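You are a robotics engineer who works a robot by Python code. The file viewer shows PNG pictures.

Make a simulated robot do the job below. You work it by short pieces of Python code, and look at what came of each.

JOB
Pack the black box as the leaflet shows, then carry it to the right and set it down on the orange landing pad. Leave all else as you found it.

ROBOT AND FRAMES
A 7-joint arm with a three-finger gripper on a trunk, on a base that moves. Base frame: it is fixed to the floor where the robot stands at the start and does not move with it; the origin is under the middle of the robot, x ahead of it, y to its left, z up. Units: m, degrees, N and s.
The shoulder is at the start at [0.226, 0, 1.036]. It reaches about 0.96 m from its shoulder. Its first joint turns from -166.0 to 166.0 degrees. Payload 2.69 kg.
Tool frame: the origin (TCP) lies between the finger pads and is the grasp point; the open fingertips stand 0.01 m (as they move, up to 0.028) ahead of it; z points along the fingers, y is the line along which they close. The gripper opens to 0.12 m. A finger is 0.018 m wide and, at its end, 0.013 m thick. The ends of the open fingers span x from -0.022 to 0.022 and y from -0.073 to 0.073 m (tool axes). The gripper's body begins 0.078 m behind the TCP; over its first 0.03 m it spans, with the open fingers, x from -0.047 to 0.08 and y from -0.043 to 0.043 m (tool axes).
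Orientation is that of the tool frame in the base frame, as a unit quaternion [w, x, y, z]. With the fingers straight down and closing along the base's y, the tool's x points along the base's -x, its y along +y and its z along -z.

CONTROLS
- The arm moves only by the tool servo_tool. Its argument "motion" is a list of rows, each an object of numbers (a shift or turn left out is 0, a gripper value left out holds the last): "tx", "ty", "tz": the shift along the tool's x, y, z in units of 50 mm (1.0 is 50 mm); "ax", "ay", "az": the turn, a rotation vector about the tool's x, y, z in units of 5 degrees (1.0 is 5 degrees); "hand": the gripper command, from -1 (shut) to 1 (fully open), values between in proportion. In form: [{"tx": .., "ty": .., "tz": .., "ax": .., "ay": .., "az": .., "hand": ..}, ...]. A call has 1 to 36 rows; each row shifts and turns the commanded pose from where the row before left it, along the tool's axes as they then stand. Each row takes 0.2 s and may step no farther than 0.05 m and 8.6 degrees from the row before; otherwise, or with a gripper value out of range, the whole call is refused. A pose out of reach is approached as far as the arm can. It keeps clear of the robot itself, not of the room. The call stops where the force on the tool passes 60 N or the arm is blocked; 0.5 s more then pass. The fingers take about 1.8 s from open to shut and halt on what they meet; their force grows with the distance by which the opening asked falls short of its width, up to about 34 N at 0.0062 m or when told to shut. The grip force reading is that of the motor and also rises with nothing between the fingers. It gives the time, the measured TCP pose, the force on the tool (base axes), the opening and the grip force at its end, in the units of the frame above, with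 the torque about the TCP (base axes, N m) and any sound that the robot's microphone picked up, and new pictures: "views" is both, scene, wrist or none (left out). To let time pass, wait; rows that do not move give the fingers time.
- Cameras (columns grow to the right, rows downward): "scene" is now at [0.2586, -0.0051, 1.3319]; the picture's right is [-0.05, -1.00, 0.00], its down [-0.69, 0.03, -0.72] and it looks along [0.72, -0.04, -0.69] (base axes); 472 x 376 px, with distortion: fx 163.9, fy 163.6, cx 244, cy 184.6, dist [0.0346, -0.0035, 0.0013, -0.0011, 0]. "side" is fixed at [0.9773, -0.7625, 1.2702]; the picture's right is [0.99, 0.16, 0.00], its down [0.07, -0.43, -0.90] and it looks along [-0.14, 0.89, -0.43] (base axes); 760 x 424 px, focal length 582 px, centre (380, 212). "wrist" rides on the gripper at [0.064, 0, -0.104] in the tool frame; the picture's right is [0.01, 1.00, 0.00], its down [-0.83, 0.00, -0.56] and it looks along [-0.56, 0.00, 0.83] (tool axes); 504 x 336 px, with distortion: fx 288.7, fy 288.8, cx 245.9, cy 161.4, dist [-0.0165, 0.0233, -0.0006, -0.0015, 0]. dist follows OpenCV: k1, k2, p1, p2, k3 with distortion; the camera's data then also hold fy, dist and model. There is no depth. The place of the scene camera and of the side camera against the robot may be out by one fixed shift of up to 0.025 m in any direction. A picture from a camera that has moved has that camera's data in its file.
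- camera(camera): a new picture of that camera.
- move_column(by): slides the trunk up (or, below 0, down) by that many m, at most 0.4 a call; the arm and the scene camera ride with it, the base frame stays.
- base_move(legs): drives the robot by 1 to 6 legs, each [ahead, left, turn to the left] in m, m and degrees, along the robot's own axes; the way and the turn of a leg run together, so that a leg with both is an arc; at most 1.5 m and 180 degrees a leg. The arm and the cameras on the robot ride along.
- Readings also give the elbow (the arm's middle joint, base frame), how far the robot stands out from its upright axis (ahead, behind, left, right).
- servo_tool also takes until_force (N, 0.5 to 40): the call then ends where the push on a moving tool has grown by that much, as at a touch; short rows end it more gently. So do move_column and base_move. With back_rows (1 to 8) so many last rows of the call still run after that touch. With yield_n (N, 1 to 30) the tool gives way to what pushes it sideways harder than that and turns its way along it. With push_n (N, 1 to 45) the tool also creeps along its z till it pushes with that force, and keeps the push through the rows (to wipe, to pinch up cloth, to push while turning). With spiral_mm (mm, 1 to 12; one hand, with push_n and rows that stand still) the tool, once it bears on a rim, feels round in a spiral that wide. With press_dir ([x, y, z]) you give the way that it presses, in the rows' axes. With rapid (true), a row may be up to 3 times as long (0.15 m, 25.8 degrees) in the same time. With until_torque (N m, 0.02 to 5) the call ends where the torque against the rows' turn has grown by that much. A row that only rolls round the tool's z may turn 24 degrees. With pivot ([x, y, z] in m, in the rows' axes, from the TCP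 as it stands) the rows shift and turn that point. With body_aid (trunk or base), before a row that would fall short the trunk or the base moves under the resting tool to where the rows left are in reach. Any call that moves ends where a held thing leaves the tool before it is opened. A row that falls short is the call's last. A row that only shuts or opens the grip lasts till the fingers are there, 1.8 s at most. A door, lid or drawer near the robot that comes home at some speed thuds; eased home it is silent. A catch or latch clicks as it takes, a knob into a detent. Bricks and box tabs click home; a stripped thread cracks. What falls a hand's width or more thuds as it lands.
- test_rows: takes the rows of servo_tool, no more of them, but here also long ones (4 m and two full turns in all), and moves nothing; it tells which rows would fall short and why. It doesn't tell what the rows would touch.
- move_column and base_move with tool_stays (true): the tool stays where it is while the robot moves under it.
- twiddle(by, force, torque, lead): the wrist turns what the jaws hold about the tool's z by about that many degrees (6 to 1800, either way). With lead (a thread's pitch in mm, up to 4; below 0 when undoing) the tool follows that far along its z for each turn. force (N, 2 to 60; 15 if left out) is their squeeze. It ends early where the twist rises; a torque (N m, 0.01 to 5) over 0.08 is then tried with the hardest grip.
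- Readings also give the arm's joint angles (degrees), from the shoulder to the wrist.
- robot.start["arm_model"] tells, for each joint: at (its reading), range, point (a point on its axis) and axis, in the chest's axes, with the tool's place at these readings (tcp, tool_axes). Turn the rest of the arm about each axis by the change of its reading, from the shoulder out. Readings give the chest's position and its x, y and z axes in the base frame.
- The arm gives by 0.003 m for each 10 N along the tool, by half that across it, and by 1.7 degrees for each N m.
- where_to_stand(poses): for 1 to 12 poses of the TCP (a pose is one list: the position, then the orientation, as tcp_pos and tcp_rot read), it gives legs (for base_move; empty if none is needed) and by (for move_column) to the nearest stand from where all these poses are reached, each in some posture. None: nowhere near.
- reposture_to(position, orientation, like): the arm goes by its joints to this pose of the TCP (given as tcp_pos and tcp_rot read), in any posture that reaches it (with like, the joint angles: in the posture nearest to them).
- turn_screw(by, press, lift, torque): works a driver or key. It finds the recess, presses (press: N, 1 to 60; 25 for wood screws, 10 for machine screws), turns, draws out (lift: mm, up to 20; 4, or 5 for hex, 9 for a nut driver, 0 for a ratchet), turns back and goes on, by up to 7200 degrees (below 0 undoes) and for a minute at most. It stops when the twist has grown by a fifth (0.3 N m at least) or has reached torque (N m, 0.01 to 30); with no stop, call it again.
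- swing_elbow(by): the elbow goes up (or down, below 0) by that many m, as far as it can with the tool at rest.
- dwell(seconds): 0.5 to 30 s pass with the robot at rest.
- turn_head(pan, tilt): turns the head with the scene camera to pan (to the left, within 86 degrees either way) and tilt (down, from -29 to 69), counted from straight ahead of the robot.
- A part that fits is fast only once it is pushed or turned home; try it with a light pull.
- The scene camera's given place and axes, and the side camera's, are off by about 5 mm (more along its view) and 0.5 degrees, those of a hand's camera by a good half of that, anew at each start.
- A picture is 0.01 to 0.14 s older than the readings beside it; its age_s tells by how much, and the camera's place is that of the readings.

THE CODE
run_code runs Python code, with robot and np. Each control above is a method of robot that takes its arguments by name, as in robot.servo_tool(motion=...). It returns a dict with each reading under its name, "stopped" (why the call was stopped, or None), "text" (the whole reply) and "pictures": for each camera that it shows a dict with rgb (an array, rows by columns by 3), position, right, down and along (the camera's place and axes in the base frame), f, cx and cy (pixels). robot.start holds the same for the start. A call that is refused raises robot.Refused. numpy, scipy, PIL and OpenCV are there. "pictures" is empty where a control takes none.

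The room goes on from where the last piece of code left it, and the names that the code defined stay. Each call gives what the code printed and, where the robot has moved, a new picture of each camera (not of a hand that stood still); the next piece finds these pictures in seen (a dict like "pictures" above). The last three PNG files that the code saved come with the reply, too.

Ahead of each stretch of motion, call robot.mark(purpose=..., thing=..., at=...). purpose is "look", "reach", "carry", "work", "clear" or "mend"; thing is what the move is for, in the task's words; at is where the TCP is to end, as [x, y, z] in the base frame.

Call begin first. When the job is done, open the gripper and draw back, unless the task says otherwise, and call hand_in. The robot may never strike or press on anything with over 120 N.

Request:
begin()

```text
The code runs in /workdir/runs/start0.
time_s: 0.0
tcp_pos: [0.5172, 0.317, 0.9787]
tcp_rot: [0.001, -0.001, 1.0, 0.0]
wrist_force: [-0.4, 0.4, -0.1]
torque: [-0.03, 0.0, 0.02]
finger_gap: 0.1199
grasp_force: 0.0
joint angles: [-106.2, 106.0, 73.5, 111.1, -111.0, -98.9, -9.0]
elbow: [0.1649, 0.3374, 1.1464]
trunk travel left (down, up): [-0.613, 0.0]
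robot x, y, heading: [-0.0002, -0.0002, -0.0]
stands out: [0.564, 0.306, 0.409, 0.306]
chest position: [0.1255, 0.0006, 1.0361]
chest axes: [[1.0, 0.0, 0.0], [0.0, 1.0, 0.0], [0.0, 0.0, 1.0]]
head pan, tilt: [-2.8, 43.9]
at 0 s; pictures: scene, wrist, side
```

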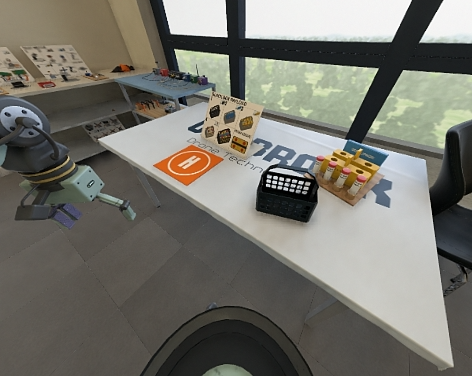

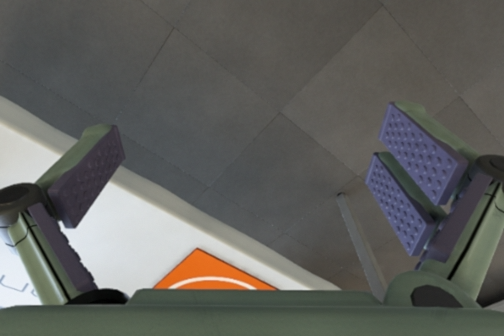

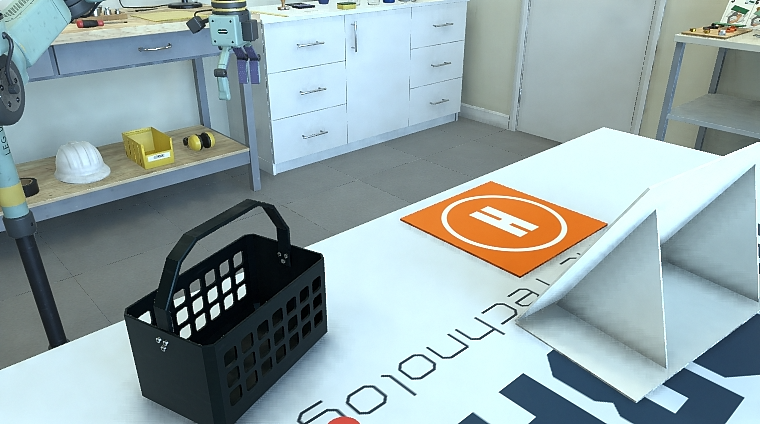

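```python
from PIL import Image
import cv2
print(robot.start.keys())
print(robot.start['text'])
print(robot.start['arm_model'])
P=robot.start['pictures']
for k,p in P.items():
    print(k,{a:b for a,b in p.items() if a!='rgb'})
def crop(p,box,s,name):
    im=Image.fromarray(p['rgb'] if isinstance(p,dict) else p).crop(box)
    im=im.resize((int(im.width*s),int(im.height*s)),Image.BICUBIC); im.save(name)
crop(P['scene'],(190,80,280,175),10,'a.png')
crop(P['scene'],(245,130,400,235),7,'b.png')
```

```text
dict_keys(['stopped', 'text', 'time_s', 'tcp_pos', 'tcp_rot', 'wrist_force', 'torque', 'finger_gap', 'grasp_force', 'joint angles', 'elbow', 'trunk travel left (down, up)', 'robot x, y, heading', 'stands out', 'chest position', 'chest axes', 'head pan, tilt', 'pictures', 'arm_model'])
time_s: 0.0
tcp_pos: [0.5172, 0.317, 0.9787]
tcp_rot: [0.001, -0.001, 1.0, 0.0]
wrist_force: [-0.4, 0.4, -0.1]
torque: [-0.03, 0.0, 0.02]
finger_gap: 0.1199
grasp_force: 0.0
joint angles: [-106.2, 106.0, 73.5, 111.1, -111.0, -98.9, -9.0]
elbow: [0.1649, 0.3374, 1.1464]
trunk travel left (down, up): [-0.613, 0.0]
robot x, y, heading: [-0.0002, -0.0002, -0.0]
stands out: [0.564, 0.306, 0.409, 0.306]
chest position: [0.1255, 0.0006, 1.0361]
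chest axes: [[1.0, 0.0, 0.0], [0.0, 1.0, 0.0], [0.0, 0.0, 1.0]]
head pan, tilt: [-2.8, 43.9]
{'at': [-106.18, 105.99, 73.53, 111.06, -111.03, -98.89, -9.0], 'range': [[-164.0, 164.0], [-66.0, 124.0], [-147.0, 147.0], [2.0, 147.0], [-164.0, 164.0], [-115.0, 115.0], [-172.0, 172.0]], 'point': [[0.1, 0.0, 0.1], [0.1, 0.0, 0.0], [0.0711, 0.0997, 0.0298], [0.0368, 0.3391, 0.1088], [0.1524, 0.3544, 0.1392], [0.3913, 0.3171, 0.1773], [0.3914, 0.3172, 0.1073]], 'axis': [[0.0, 0.0, -1.0], [0.9604, 0.2787, 0.0], [-0.2679, 0.9232, 0.2755], [0.1986, 0.3328, -0.9218], [0.976, -0.1523, 0.1553], [-0.1541, -0.9881, -0.0006], [0.0009, 0.0005, -1.0]], 'slides': [False, False, False, False, False, False, False], 'tcp': [0.3915, 0.3172, -0.0581], 'tool_axes': [[-1.0, -0.0024, -0.0009], [-0.0024, 1.0, 0.0005], [0.0009, 0.0005, -1.0]]}
scene {'position': array([ 0.2586, -0.0051,  1.3319]), 'right': array([-0.0497, -0.9988,  0.    ]), 'down': array([-0.6928,  0.0345, -0.7203]), 'along': array([ 0.7194, -0.0358, -0.6937]), 'f': 163.9, 'cx': 244.0, 'cy': 184.6, 'fy': 163.6, 'dist': array([ 0.0346, -0.0035,  0.0013, -0.0011,  0.    ]), 'model': 'radial', 'age_s': 0.037}
wrist {'position': array([0.4528, 0.3177, 1.081 ]), 'right': array([-6.6e-03,  1.0e+00,  4.0e-04]), 'down': array([0.8313, 0.0052, 0.5558]), 'along': array([ 0.5558,  0.004 , -0.8313]), 'f': 288.7, 'cx': 245.9, 'cy': 161.4, 'fy': 288.8, 'dist': array([-0.0165,  0.0233, -0.0006, -0.0015,  0.    ]), 'model': 'radial', 'age_s': 0.046}
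side {'position': array([ 0.9773, -0.7625,  1.2702]), 'right': array([0.9878, 0.156 , 0.    ]), 'down': array([ 0.0678, -0.429 , -0.9007]), 'along': array([-0.1405,  0.8897, -0.4344]), 'f': 582.5, 'cx': 380.0, 'cy': 212.0, 'age_s': 0.039}
at 0 s; pictures: a.png, b.png
```

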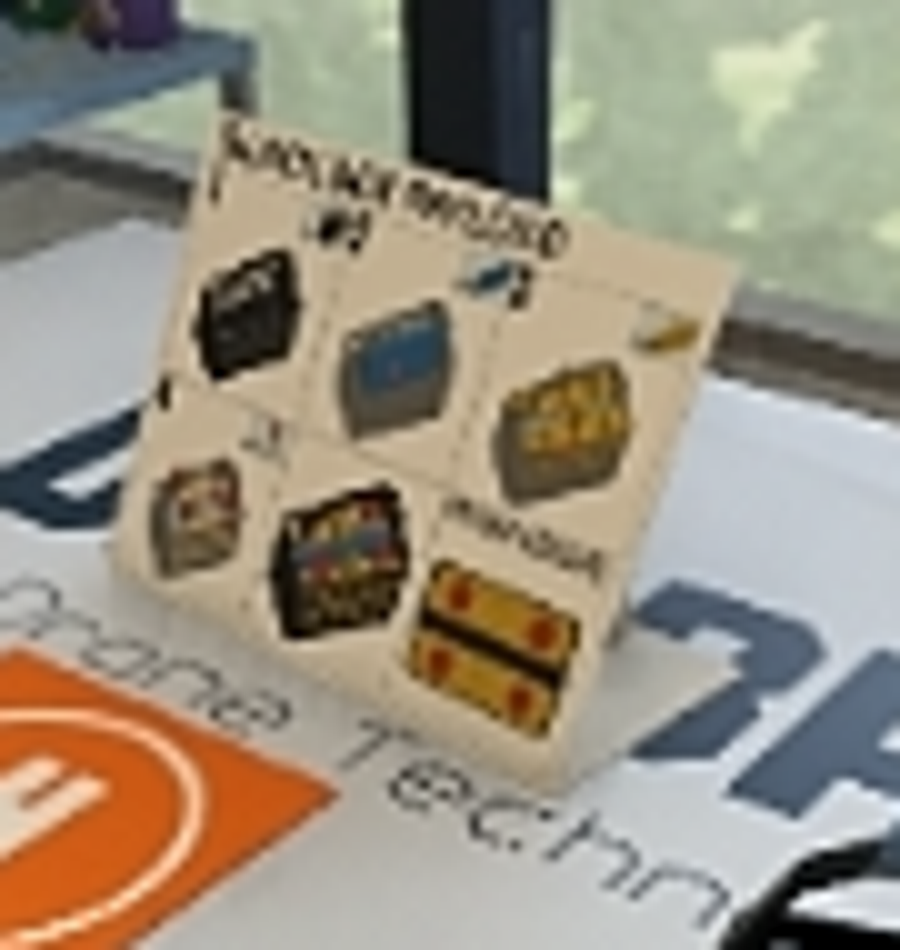

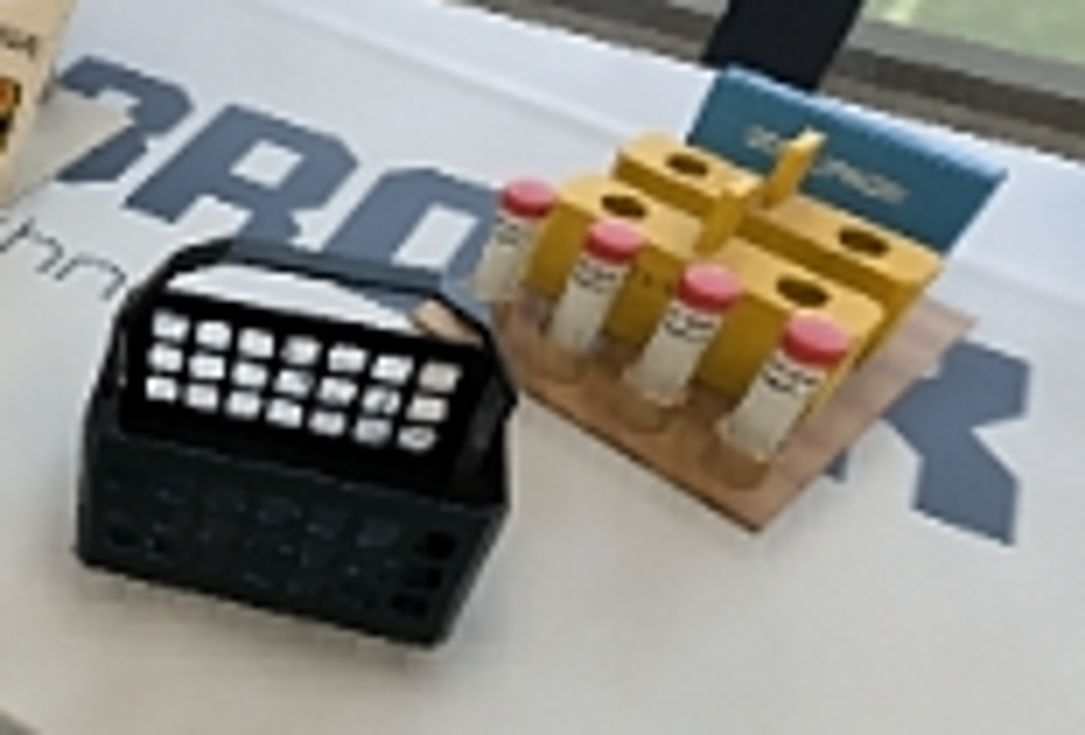

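```python
from scipy.spatial.transform import Rotation as Rot
from scipy.optimize import least_squares
from PIL import ImageDraw
np.set_printoptions(precision=4,suppress=True,linewidth=160)
def Kd(p):
    K=np.array([[p['f'],0,p['cx']],[0,p.get('fy',p['f']),p['cy']],[0,0,1.]])
    return K,np.array(p.get('dist',np.zeros(5)),float)
def Rc(p): return np.array([p['right'],p['down'],p['along']],float).T
def ray(p,uv):
    K,d=Kd(p); n=cv2.undistortPoints(np.array([[uv]],float),K,d)[0,0]
    v=Rc(p)@np.array([n[0],n[1],1]); return np.array(p['position'],float),v/np.linalg.norm(v)
def onz(p,uv,z):
    o,v=ray(p,uv); return o+v*(z-o[2])/v[2]
def proj(p,X):
    X=np.atleast_2d(np.array(X,float)); K,d=Kd(p)
    c=(X-np.array(p['position']))@Rc(p)
    return cv2.projectPoints(c.reshape(-1,1,3),np.zeros(3),np.zeros(3),K,d)[0].reshape(-1,2)
def tri(*obs):
    A=np.zeros((3,3));b=np.zeros(3);rs=[ray(p,uv) for p,uv in obs]
    for o,v in rs:
        M=np.eye(3)-np.outer(v,v);A+=M;b+=M@o
    X=np.linalg.solve(A,b)
    return X,[round(float(np.linalg.norm(np.cross(X-o,v))),4) for o,v in rs]
def zoom(p,box,s,name,gamma=1.0,pts=None,lines=None,step=10):
    rgb=p['rgb'] if isinstance(p,dict) else p
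    if gamma!=1: rgb=(255*(np.clip(rgb,0,255)/255.)**gamma)
    im=Image.fromarray(np.clip(rgb,0,255).astype(np.uint8)).crop(box)
    im=im.resize((int(im.width*s),int(im.height*s)),Image.BICUBIC)
    d=ImageDraw.Draw(im)
    T=lambda u,v:((u-box[0]+.5)*s,(v-box[1]+.5)*s)
    for u in range(-(-box[0]//step)*step,box[2],step):
        x=T(u,0)[0]; d.line([x,0,x,7],fill=(255,0,255)); d.text((x+2,7),str(u),fill=(255,0,255))
    for v in range(-(-box[1]//step)*step,box[3],step):
        y=T(0,v)[1]; d.line([0,y,7,y],fill=(255,0,255)); d.text((9,y-5),str(v),fill=(255,0,255))
    if pts is not None:
        for u,v in proj(p,pts):
            x,y=T(u,v); d.ellipse([x-2,y-2,x+2,y+2],outline=(0,255,0))
    if lines is not None:
        for L in lines:
            d.line([T(u,v) for u,v in proj(p,L)],fill=(0,255,0))
    im.save(name)
def avg(cam,n=6):
    ps=[robot.camera(camera=cam)['pictures'][cam] for i in range(n)]
    p=dict(ps[-1]); p['rgb']=np.mean([q['rgb'].astype(float) for q in ps],0); return p
S0=avg('scene'); D0=avg('side')
print(np.abs(S0['rgb']-P['scene']['rgb']).mean())
zoom(D0,(110,185,350,424),4,'a.png',gamma=.55,step=20)
zoom(D0,(380,110,760,424),3,'b.png',step=20)
zoom(S0,(90,70,472,376),3,'c.png',step=20)
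```

```text
0.658602796810514
at 0 s; pictures: a.png, b.png, c.png
```

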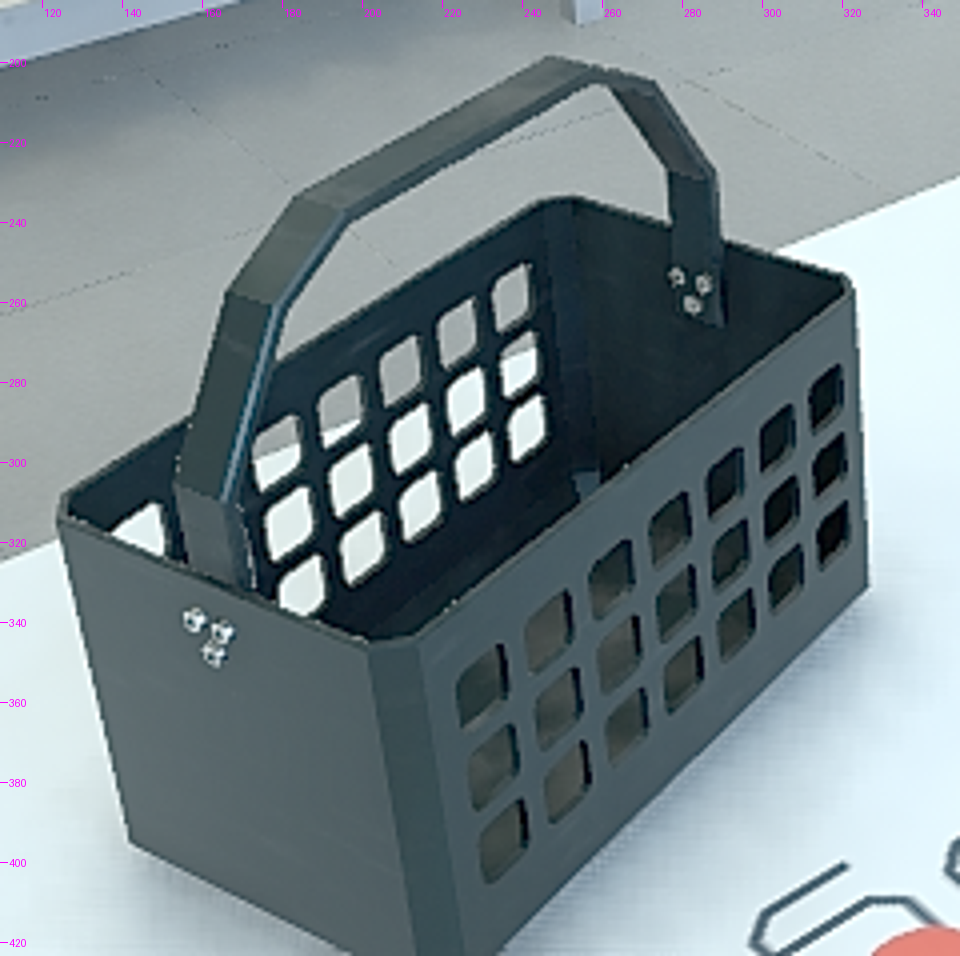

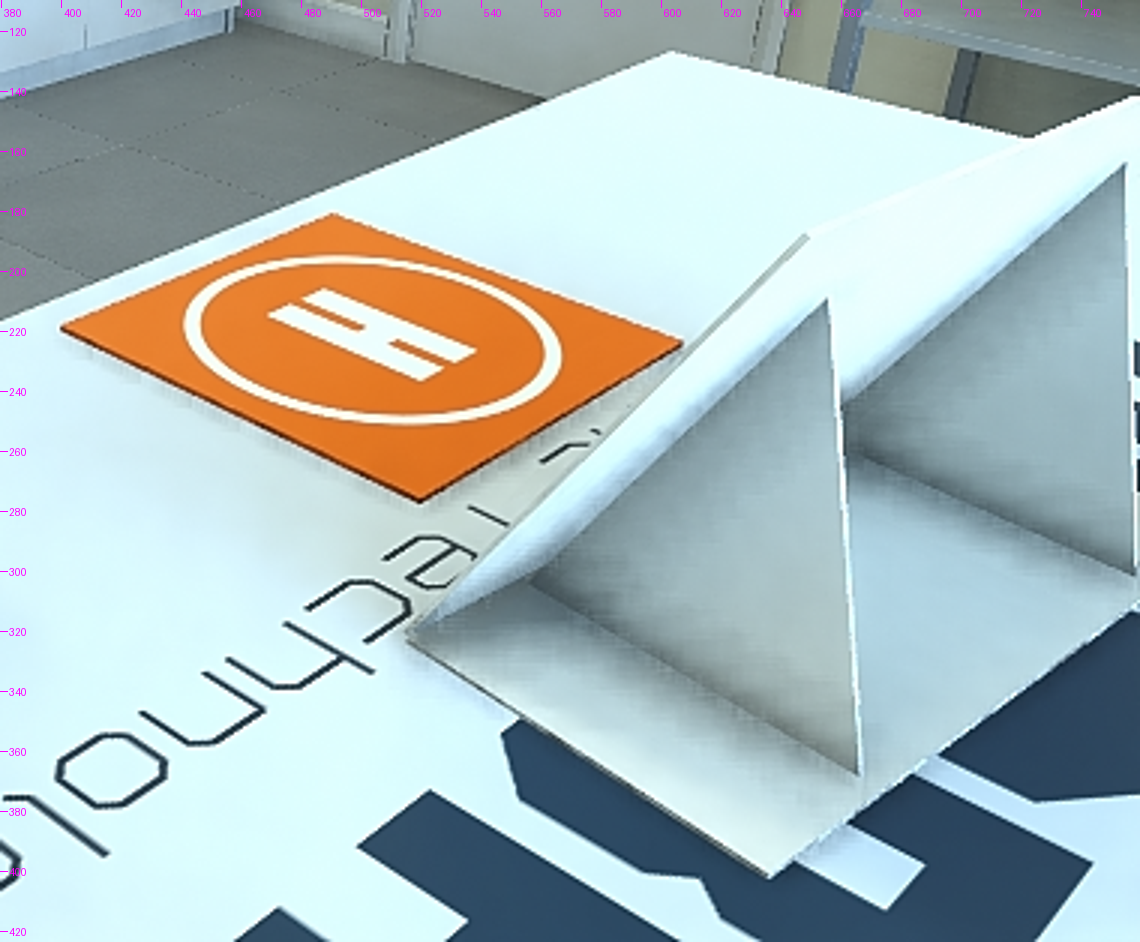

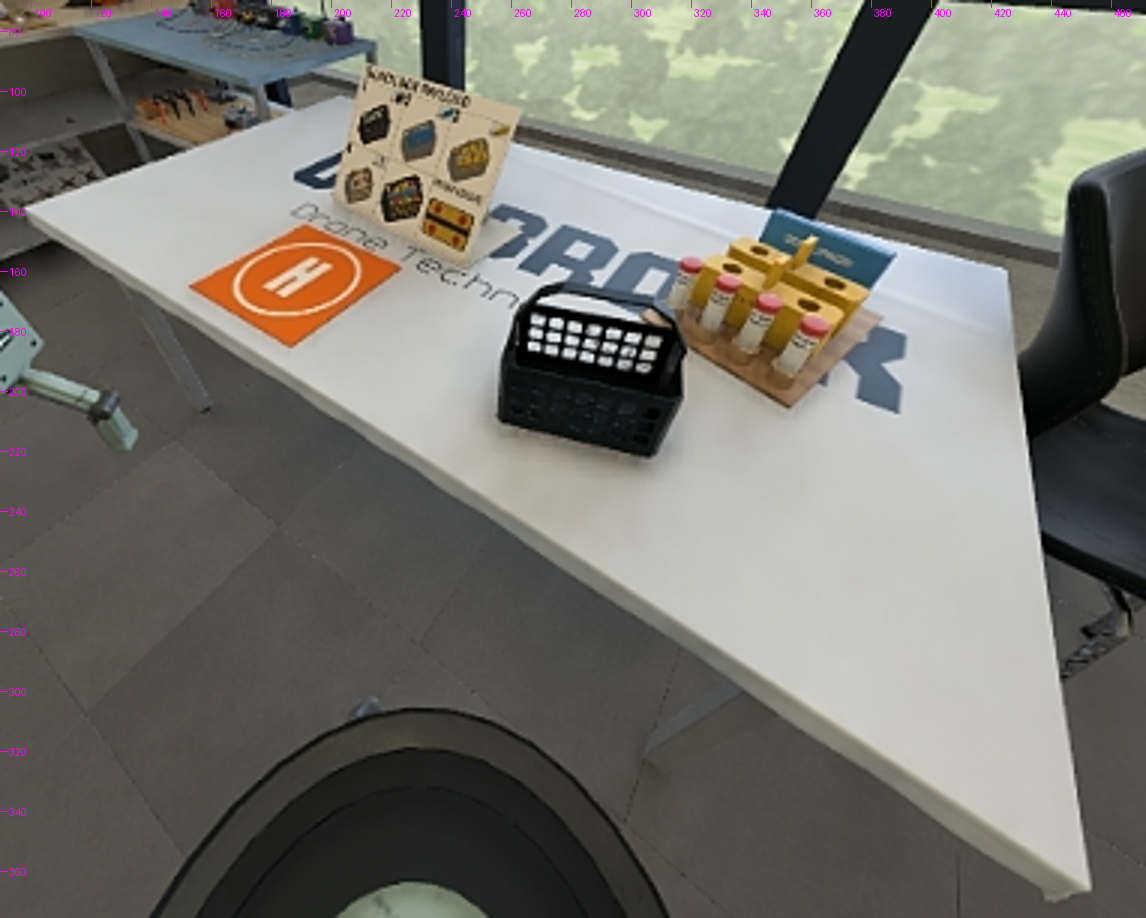

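```python
sc=lambda x,y:(90+x/3-.5,70+y/3-.5)
sd=lambda x,y:(380+x/3-.5,110+y/3-.5)
sb=lambda x,y:(110+x/4-.5,185+y/4-.5)
for n,a,b in [('pad1',sc(291,347),sd(61,328)),('pad2',sc(190,286),sd(333,213)),('pad3',sc(304,224),sd(683,343)),('pad4',sc(402,267),sd(420,498)),('tabl',sc(27,208),sd(671,52)),('leafBR',sc(468,268),sd(408,635)),('leafTR',sc(522,110),sd(805,235)),
 ('box rimFL',sc(521,303),sb(850,280)),('box rimFR',sc(674,329),sb(395,642)),('rim NR',sc(677,398),sb(62,510)),('rim NL',sc(505,362),sb(560,198))]:
    print(n,tri((S0,a),(D0,b)))
```

```text
pad1 (array([0.8569, 0.2497, 0.7645]), [0.0004, 0.0004])
pad2 (array([1.0336, 0.4703, 0.7652]), [0.0005, 0.0005])
pad3 (array([1.2556, 0.3002, 0.7613]), [0.0019, 0.0019])
pad4 (array([1.0764, 0.076 , 0.7642]), [0.0013, 0.0013])
tabl (array([1.3605, 0.9408, 0.7588]), [0.002, 0.002])
leafBR (array([ 1.0633, -0.0547,  0.7666]), [0.0013, 0.0013])
leafTR (array([ 1.1706, -0.1544,  1.0247]), [0.001, 0.001])
box rimFL (array([ 0.7992, -0.1152,  0.888 ]), [0.0021, 0.0021])
box rimFR (array([ 0.7314, -0.3133,  0.8886]), [0.0046, 0.0046])
rim NR (array([ 0.6151, -0.2741,  0.8881]), [0.0036, 0.0036])
rim NL (array([ 0.6848, -0.0787,  0.8887]), [0.0005, 0.0005])
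at 0 s; pictures: none, as the robot has not moved
```

```python
zt=0.76
for n,a in [('edgeL',sc(27,208)),('edge mid',sc(500,505)),('edgeR',sc(1062,893)),('cornerR',sc(1091,888)),('farR',sc(1008,270)),('tray near',sc(790,407)),('tray farR',sc(884,317))]:
    print(n,onz(S0,a,zt))
print('leg',onz(S0,sc(650,765),0),onz(S0,sc(207,412),0))
sv=lambda x,y:(245+x/7-.5,130+y/7-.5)
for a in [(528,194),(615,236),(712,282),(818,335)]:
    print([onz(S0,sv(*a),z) for z in (0.86,0.88)])
print(tri((S0,sv(528,194)),(D0,(344,423))))
zoom(S0,(195,85,275,165),12,'a.png')
zoom(S0,(305,130,395,215),11,'b.png')
```

```text
edgeL [1.3542 0.9355 0.76  ]
edge mid [ 0.5618 -0.0659  0.76  ]
edgeR [ 0.2338 -0.4577  0.76  ]
cornerR [ 0.2357 -0.4817  0.76  ]
farR [ 1.0105 -1.0918  0.76  ]
tray near [ 0.698  -0.5067  0.76  ]
tray farR [ 0.8876 -0.7725  0.76  ]
leg [ 0.3876 -0.3933  0.    ] [1.3577 0.8104 0.    ]
[array([ 0.9265, -0.4176,  0.86  ]), array([ 0.8982, -0.4001,  0.88  ])]
[array([ 0.8743, -0.4568,  0.86  ]), array([ 0.8482, -0.4377,  0.88  ])]
[array([ 0.8222, -0.4968,  0.86  ]), array([ 0.7984, -0.476 ,  0.88  ])]
[array([ 0.7684, -0.5346,  0.86  ]), array([ 0.7468, -0.5122,  0.88  ])]
(array([ 0.8885, -0.3952,  0.8858]), [0.0011, 0.0011])
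at 0 s; pictures: a.png, b.png
```

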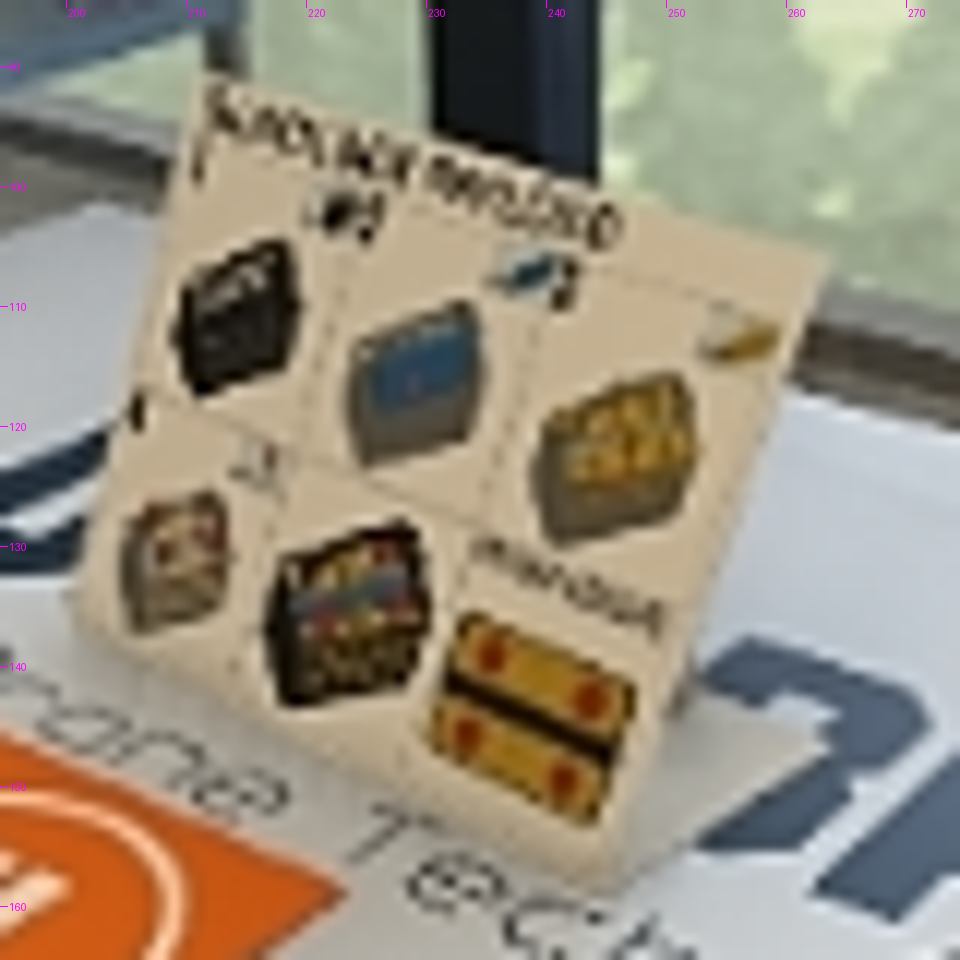

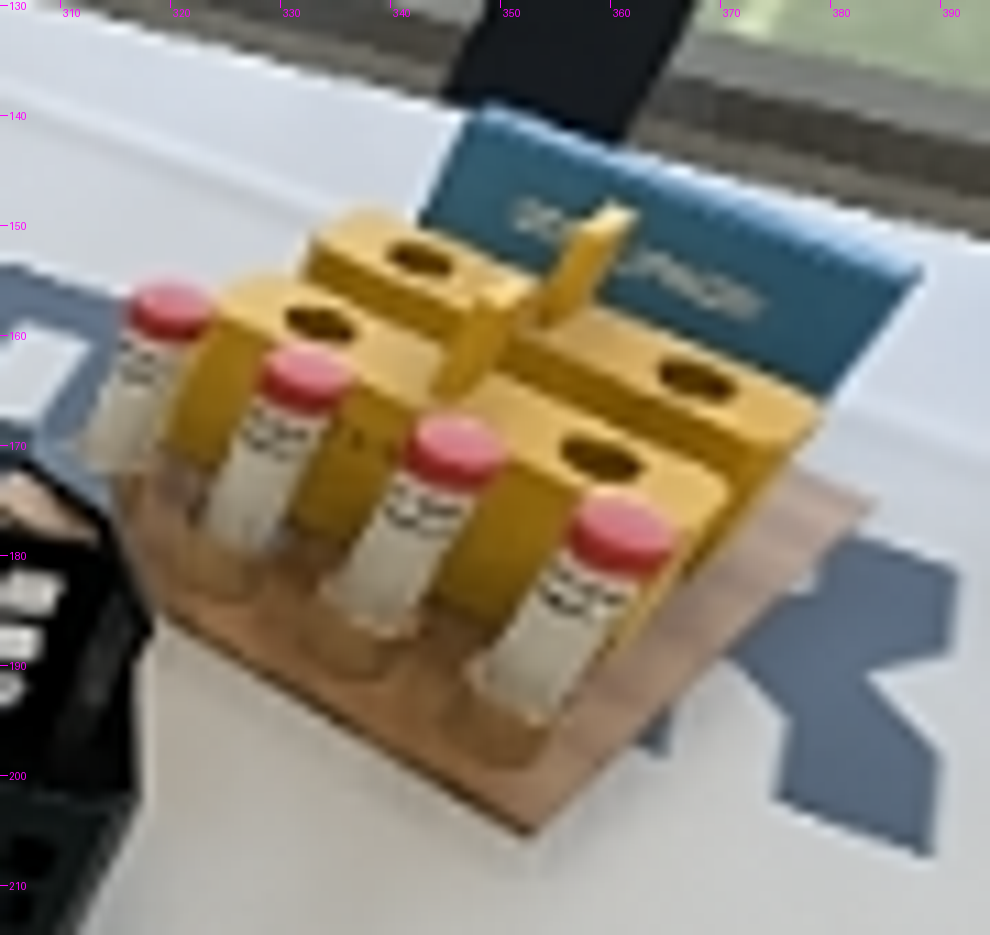

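```python
def onplane(p,uv,P0,n):
    o,v=ray(p,uv); n=np.array(n,float); return o+v*((np.array(P0)-o)@n)/(v@n)
for uv in [(20,225),(36,222),(55,340),(10,122),(25,95),(222,98),(250,82)]:
    print(uv,onplane(D0,uv,[0,0,0],[0,1,0]))
bc=np.array([0.708,-0.195,0.888]); bn=np.array([np.cos(np.radians(-19)),np.sin(np.radians(-19)),0]); bl=np.array([-bn[1],bn[0],0])
for a in [(320,203),(573,62),(255,298),(200,492),(692,175),(630,84)]:
    X=onplane(D0,sb(*a),bc,bn); print(a,X,(X-bc)@bl)
s2=lambda x,y:(305+x/11-.5,130+y/11-.5)
for z in (0.88,0.9,0.92):
    a=onz(S0,s2(480,105),z);b=onz(S0,s2(918,272),z);print(z,a,b,np.linalg.norm(a-b),np.degrees(np.arctan2(*(a-b)[[1,0]])))
zoom(D0,(0,0,300,360),3,'a.png',step=20)
zoom(D0,(180,0,280,110),8,'b.png',step=20)
zoom(S0,(0,80,150,240),6,'c.png',step=20,gamma=.7)
```

```text
(20, 225) [0.2481 0.     0.828 ]
(36, 222) [0.28   0.     0.8361]
(55, 340) [0.2489 0.     0.5896]
(10, 122) [0.2846 0.     1.0075]
(25, 95) [0.3227 0.     1.0508]
(222, 98) [0.632  0.     1.0589]
(250, 82) [0.6756 0.     1.083 ]
(320, 203) [ 0.6894 -0.2492  0.9763] -0.05728368107527817
(573, 62) [ 0.7237 -0.1495  0.9753] 0.04811128382398069
(255, 298) [ 0.6807 -0.2742  0.9606] -0.0837125371848751
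(200, 492) [ 0.6716 -0.3007  0.9167] -0.11179420828709698
(692, 175) [ 0.7408 -0.0998  0.9126] 0.10068308831181447
(630, 84) [ 0.7319 -0.1255  0.9574] 0.07351925168429856
0.88 [ 1.0605 -0.6182  0.88  ] [ 0.9042 -0.7294  0.88  ] 0.19182402480782051 35.432829429617954
0.9 [ 1.025  -0.5911  0.9   ] [ 0.8756 -0.6973  0.9   ] 0.18333435785460855 35.432829429617925
0.92 [ 0.9895 -0.5639  0.92  ] [ 0.8471 -0.6653  0.92  ] 0.1748446909013967 35.432829429617954
at 0 s; pictures: a.png, b.png, c.png
```

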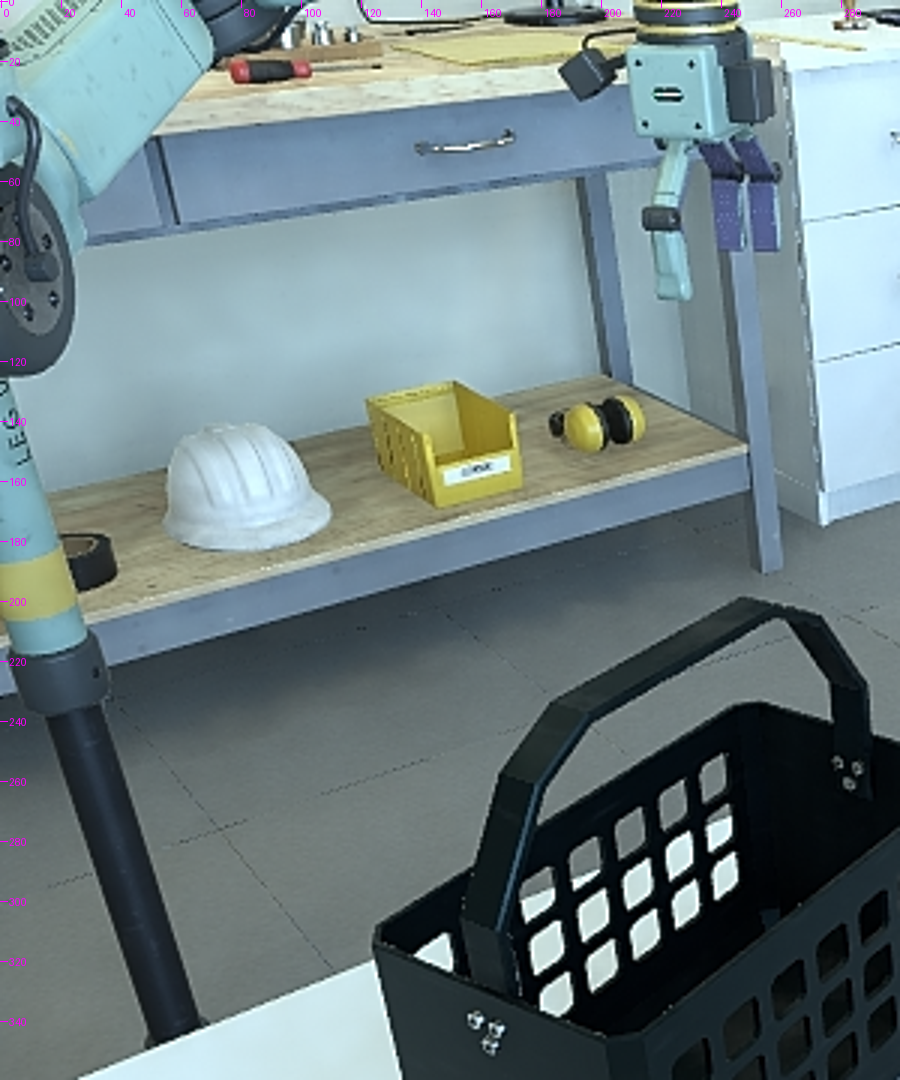

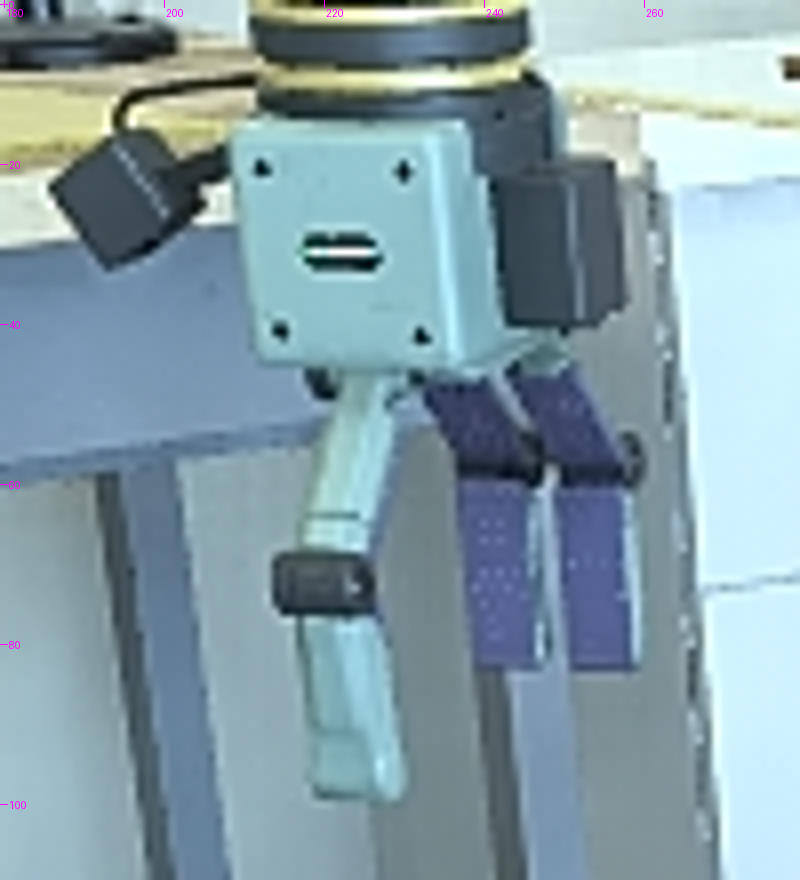

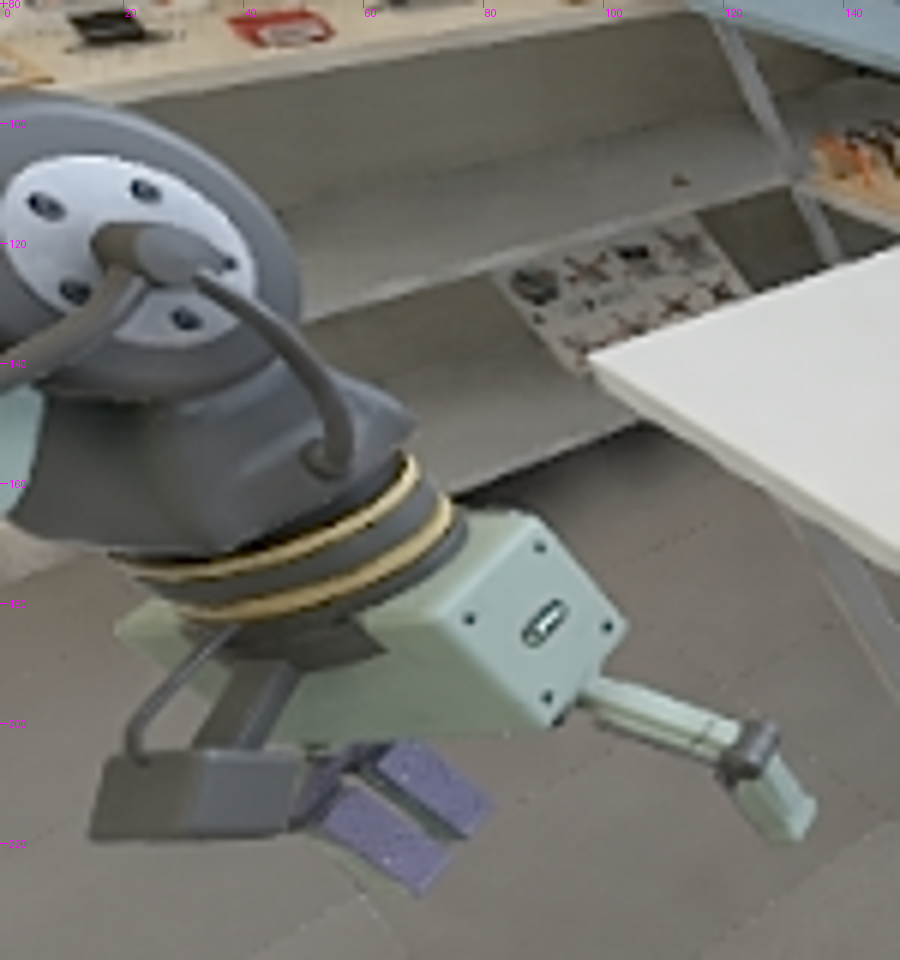

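```python
def Rz(d): return Rot.from_euler('z',d,degrees=True).as_matrix()
def Rx(d): return Rot.from_euler('x',d,degrees=True).as_matrix()
def Ry(d): return Rot.from_euler('y',d,degrees=True).as_matrix()
R0=np.diag([-1.,1,-1])
def Rdown(h): return Rz(h)@R0   # h: heading of the tool's -x (way the camera looks); closing axis y at h+90
def quat(R):
    q=Rot.from_matrix(R).as_quat(); return [q[3],q[0],q[1],q[2]]
def mat(q): return Rot.from_quat([q[1],q[2],q[3],q[0]]).as_matrix()
def pose(p,R): return [float(x) for x in list(p)+quat(R)]
U=np.array([0.785,-0.62,0]);V=np.array([0.62,0.785,0])
for nm,ps in [('pack',[pose([0.95,-0.644,0.89],Rdown(35.5))]),('pack up',[pose([0.95,-0.644,0.89],Rdown(35.5)),pose([0.95,-0.644,1.05],Rdown(35.5))]),
  ('pack+box',[pose([0.95,-0.644,0.89],Rdown(35.5)),pose([0.95,-0.644,0.95],Rdown(35.5)),pose([0.708,-0.195,0.89],Rdown(71))]),
  ('holders+box',[pose([0.90,-0.575,0.89],Rdown(-54.5)),pose([0.90,-0.575,1.05],Rdown(-54.5)),pose([0.708,-0.195,0.89],Rdown(-19))]),
  ('box+pad',[pose([1.056,0.274,0.97],Rdown(71)),pose([0.708,-0.195,0.97],Rdown(71))])]:
    r=robot.where_to_stand(poses=ps); print(nm,r['text'] if r else r)
for a,z in [(sc(1030,440),0.45),(sc(1043,535),0.45),(sc(1146,590),0.45),(sc(1062,675),0.05),(sc(1130,620),0.1),(sc(1075,185),0.9)]:
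    X=onz(S0,a,z);print(X,X@U,X@V)
```

```text
pack legs: [[0.225, -0.825, 0.0]]
by: 0.0
pack up legs: [[0.225, -0.75, 0.0], [0.0, 0.0, 15.0]]
by: 0.0
pack+box legs: [[0.225, -0.75, 0.0], [0.0, 0.0, 15.0]]
by: 0.0
holders+box legs: [[0.15, -0.675, 0.0], [0.0, 0.0, 15.0]]
by: 0.0
box+pad legs: [[0.3, 0.15, 0.0]]
by: 0.0
[ 0.8306 -1.2225  0.45  ] 1.4099904486782593 -0.44464033117246393
[ 0.6325 -1.0669  0.45  ] 1.1579401678356267 -0.44538108843074237
[ 0.5381 -1.1477  0.45  ] 1.1339492082990206 -0.5673351953206358
[ 0.5026 -1.3105  0.05  ] 1.2070386710669727 -0.7170975869401927
[ 0.5893 -1.5015  0.1   ] 1.3935398192742752 -0.8133424192692992
[ 1.0722 -1.1545  0.9   ] 1.557467971730186 -0.24151242439258577
at 0 s; pictures: scene, wrist, side
```

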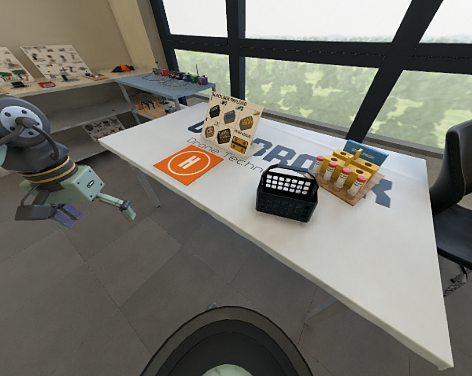

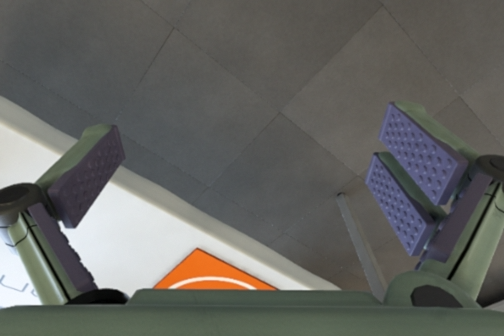

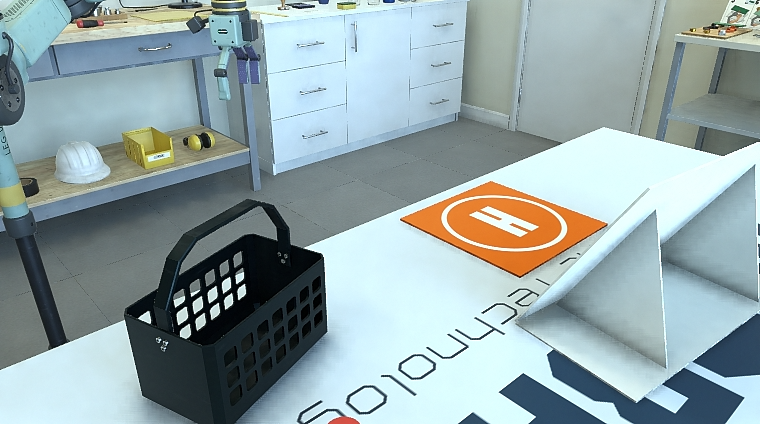

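```python
from scipy.spatial.transform import Slerp
last=robot.start
def cur(): return np.array(last['tcp_pos'],float),mat(last['tcp_rot'])
def g2h(g): return float(np.clip(g/0.06-1,-1,1))
def plan(wps,step=0.04,astep=7.0,blend=0.03,gap=None,gap_span=(0,1),start=None,ease=True):
    p0,Rs=start if start else cur()
    ps=[p0];Rl=[Rs]
    for w in wps:
        ps.append(np.array(w[0],float)); Rl.append(w[1] if w[1] is not None else Rl[-1])
    c=[0]
    for i in range(1,len(ps)):
        st=wps[i-1][2] if len(wps[i-1])>2 else step
        d=np.linalg.norm(ps[i]-ps[i-1])/st; a=np.degrees(Rot.from_matrix(Rl[i-1].T@Rl[i]).magnitude())/astep
        c.append(c[-1]+max(d,a,1e-3))
    c=np.array(c);sl=Slerp(c,Rot.from_matrix(np.array(Rl)));ps=np.array(ps)
    lin=lambda s:np.array([np.interp(s,c,ps[:,k]) for k in range(3)])
    def at(s):
        for i in range(1,len(ps)-1):
            l0=np.linalg.norm(ps[i]-ps[i-1]);l1=np.linalg.norm(ps[i+1]-ps[i])
            if min(l0,l1)<1e-4 or blend<=0: continue
            a=c[i]-(c[i]-c[i-1])*min(.5,blend/l0); b=c[i]+(c[i+1]-c[i])*min(.5,blend/l1)
            if a<s<b:
                t=np.interp(s,[a,c[i],b],[0,.5,1]); return (1-t)**2*lin(a)+2*t*(1-t)*ps[i]+t*t*lin(b)
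        return lin(s)
    n=1
    while True:
        w=np.array([min(1,(i+1)/2.5,(n-i)/2.5) if ease else 1 for i in range(n)])
        if w.sum()>=c[-1]-1e-9: break
        n+=1
    ss=np.minimum(np.cumsum(w)/w.sum()*c[-1],c[-1])
    rows=[];p,R=p0,Rs;g0=last['finger_gap']
    for i,s in enumerate(ss):
        q=at(s);Q=sl(s).as_matrix()
        t=R.T@(q-p)/0.05;a=np.degrees(Rot.from_matrix(R.T@Q).as_rotvec())/5
        r=dict(tx=t[0],ty=t[1],tz=t[2],ax=a[0],ay=a[1],az=a[2]);r={k:float(v) for k,v in r.items()}
        if gap is not None and (i+1)/n>=gap_span[0]: r['hand']=g2h(gap)
        rows.append(r);p,R=q,Q
    return rows
def rep(r):
    p,R=np.array(r['tcp_pos']),mat(r['tcp_rot'])
    print('t',r['time_s'],'stop',r['stopped'],'| p',p,'z',R[:,2],'head %.1f'%np.degrees(np.arctan2(-R[0,1],R[1,1])),'| F',r['wrist_force'],'T',r['torque'],'gap',r['finger_gap'],'gf',r['grasp_force'],'| q',r['joint angles'],'elbow',r['elbow'])
    for k in r:
        if k not in robot.start: print('   ',k,r[k])
def servo(rows,**kw):
    global last
    last=robot.servo_tool(motion=rows,**kw);rep(last);return last
def go(wps,test=False,kw={},**k):
    rows=plan(wps,**k)
    if test: print(len(rows),robot.test_rows(motion=rows)['text']);return
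    return servo(rows,**kw)
CAM=np.array([0.064,0,-0.104])
print(onz(S0,(200.5,134),0.767))
Rl=Rz(-17)@Ry(-24)@R0
pl=np.array([0.86,0.17,1.11])-Rl@CAM
print(pl,Rl[:,2])
go([(pl,Rl)],test=True)
```

```text
[1.3907 0.2547 0.767 ]
[0.9564 0.1405 1.041 ] [ 0.389  -0.1189 -0.9135]
14 every row is in reach
at 0 s; pictures: scene, wrist, side
```

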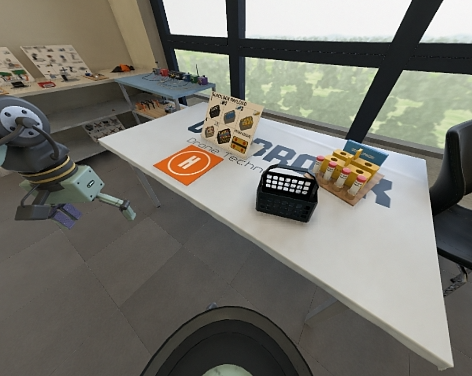

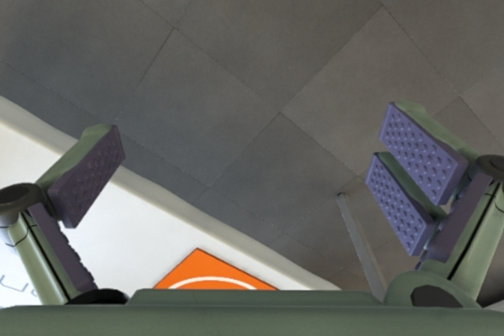

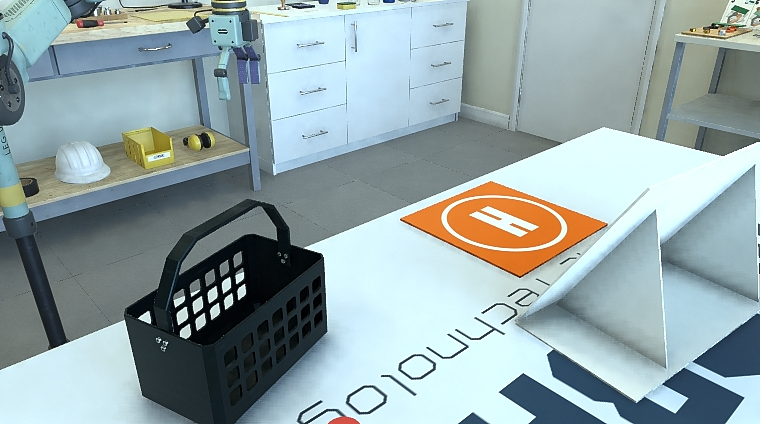

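```python
W0=P['wrist'];p0,Rs0=cur()
camR=Rs0.T@Rc(W0);camP=Rs0.T@(W0['position']-p0);print(camP,camR)
def wcam(p,R):
    d={k:W0[k] for k in('f','fy','cx','cy','dist')};M=R@camR
    d.update(position=np.array(p)+R@camP,right=M[:,0],down=M[:,1],along=M[:,2]);return d
LC=[[1.063,-0.055,0.767],[1.39,0.255,0.767],[1.171,-0.154,1.025],[1.498,0.156,1.025]]
Rl=Rz(-23)@Ry(-27)@R0
pl=np.array([0.86,0.19,1.115])-Rl@CAM
print(pl,proj(wcam(pl,Rl),LC))
go([(pl,Rl)],test=True)
robot.mark(purpose='look',thing='leaflet',at=[float(x) for x in pl])
go([(pl,Rl)])
WL=avg('wrist')
Image.fromarray(WL['rgb'].astype(np.uint8)[::-1,::-1]).resize((1512,1008),Image.BICUBIC).save('a.png')
```

```text
[ 0.0642  0.0008 -0.1024] [[ 0.0046 -0.8324 -0.5541]
 [ 1.      0.0035  0.0029]
 [-0.0004 -0.5541  0.8324]]
[0.956  0.1493 1.0514] [[143.2568  47.2149]
 [378.6116 123.8706]
 [106.5349 251.6057]
 [354.6279 271.7398]]
14 every row is in reach
t 3.3 stop None | p [0.958  0.147  1.0511] z [ 0.4146 -0.1777 -0.8925] head -23.0 | F [0.1, -0.9, 0.2] T [0.03, 0.0, 0.01] gap 0.1199 gf 0.1 | q [-37.9, 105.8, 78.8, 41.1, -100.3, -83.5, 16.9] elbow [0.5199, 0.1852, 1.1392]
    joints allow a turn about the tool's z of [150.0, -190.0]
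at 3 s; pictures: scene, wrist, side, a.png
```

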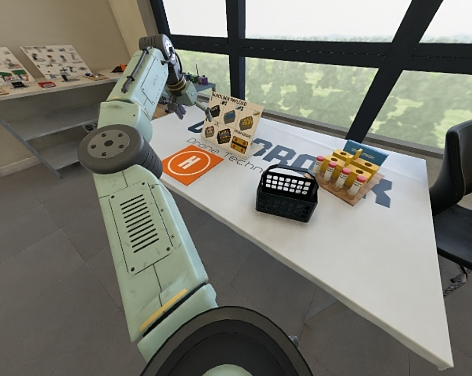

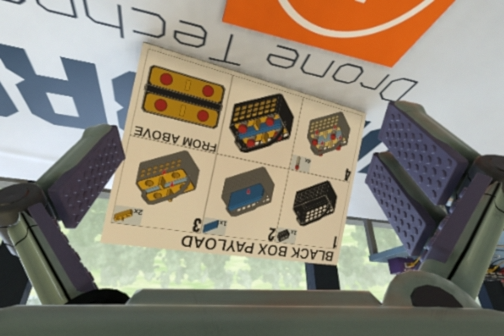

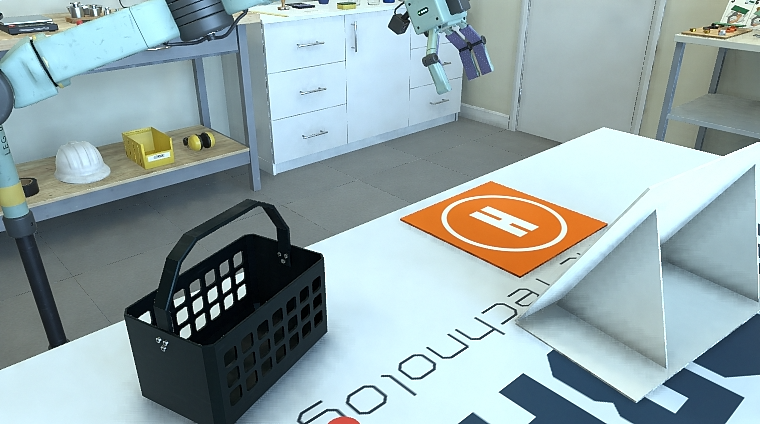

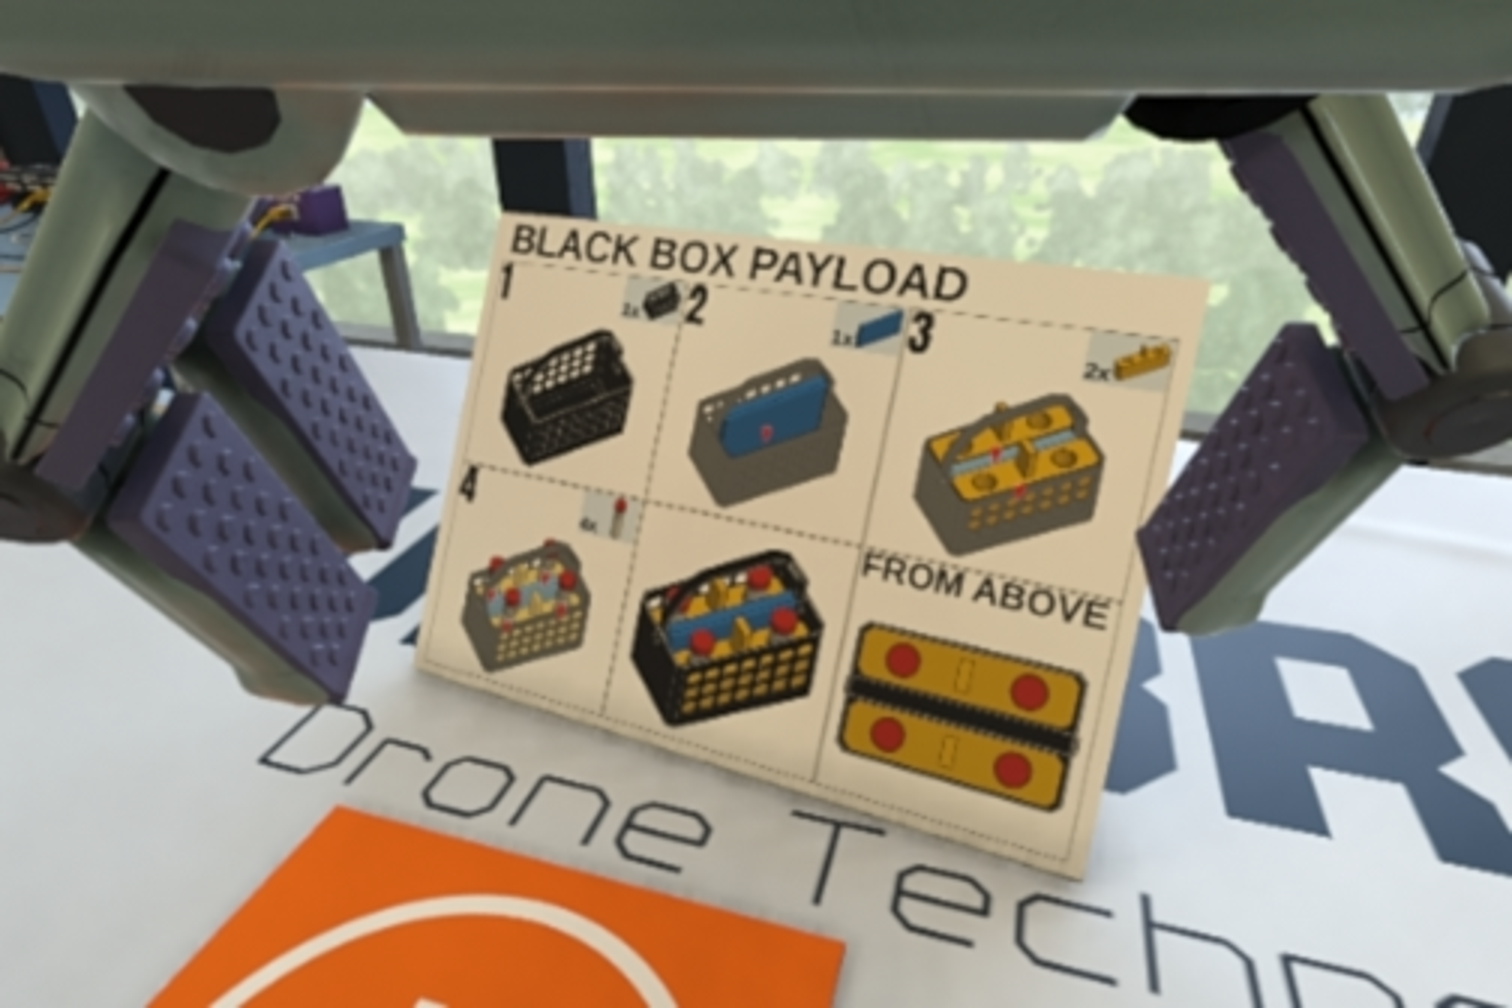

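```python
f=lambda x,y:(503-(x/3-.333),335-(y/3-.333))
src=np.float32([f(500,211),f(1211,281),f(1084,880),f(414,668)])
Wd,Hd=1800,1200
H=cv2.getPerspectiveTransform(src,np.float32([[0,0],[Wd,0],[Wd,Hd],[0,Hd]]))
im=WL['rgb'].astype(np.float32); im=im+0.8*(im-cv2.GaussianBlur(im,(0,0),1.0))
L=np.clip(cv2.warpPerspective(im,H,(Wd,Hd),flags=cv2.INTER_LANCZOS4),0,255)
L=(255*(L/255)**.7).astype(np.uint8)
Image.fromarray(L[100:660,:1220]).resize((1586,728),Image.BICUBIC).save('a.png')
Image.fromarray(L[620:,580:]).resize((1586,754),Image.BICUBIC).save('b.png')
Image.fromarray(np.hstack([L[100:660,1180:],L[620:1180,:620]])).resize((1612,728),Image.BICUBIC).save('c.png')
```

```text
at 3 s; pictures: a.png, b.png, c.png
```

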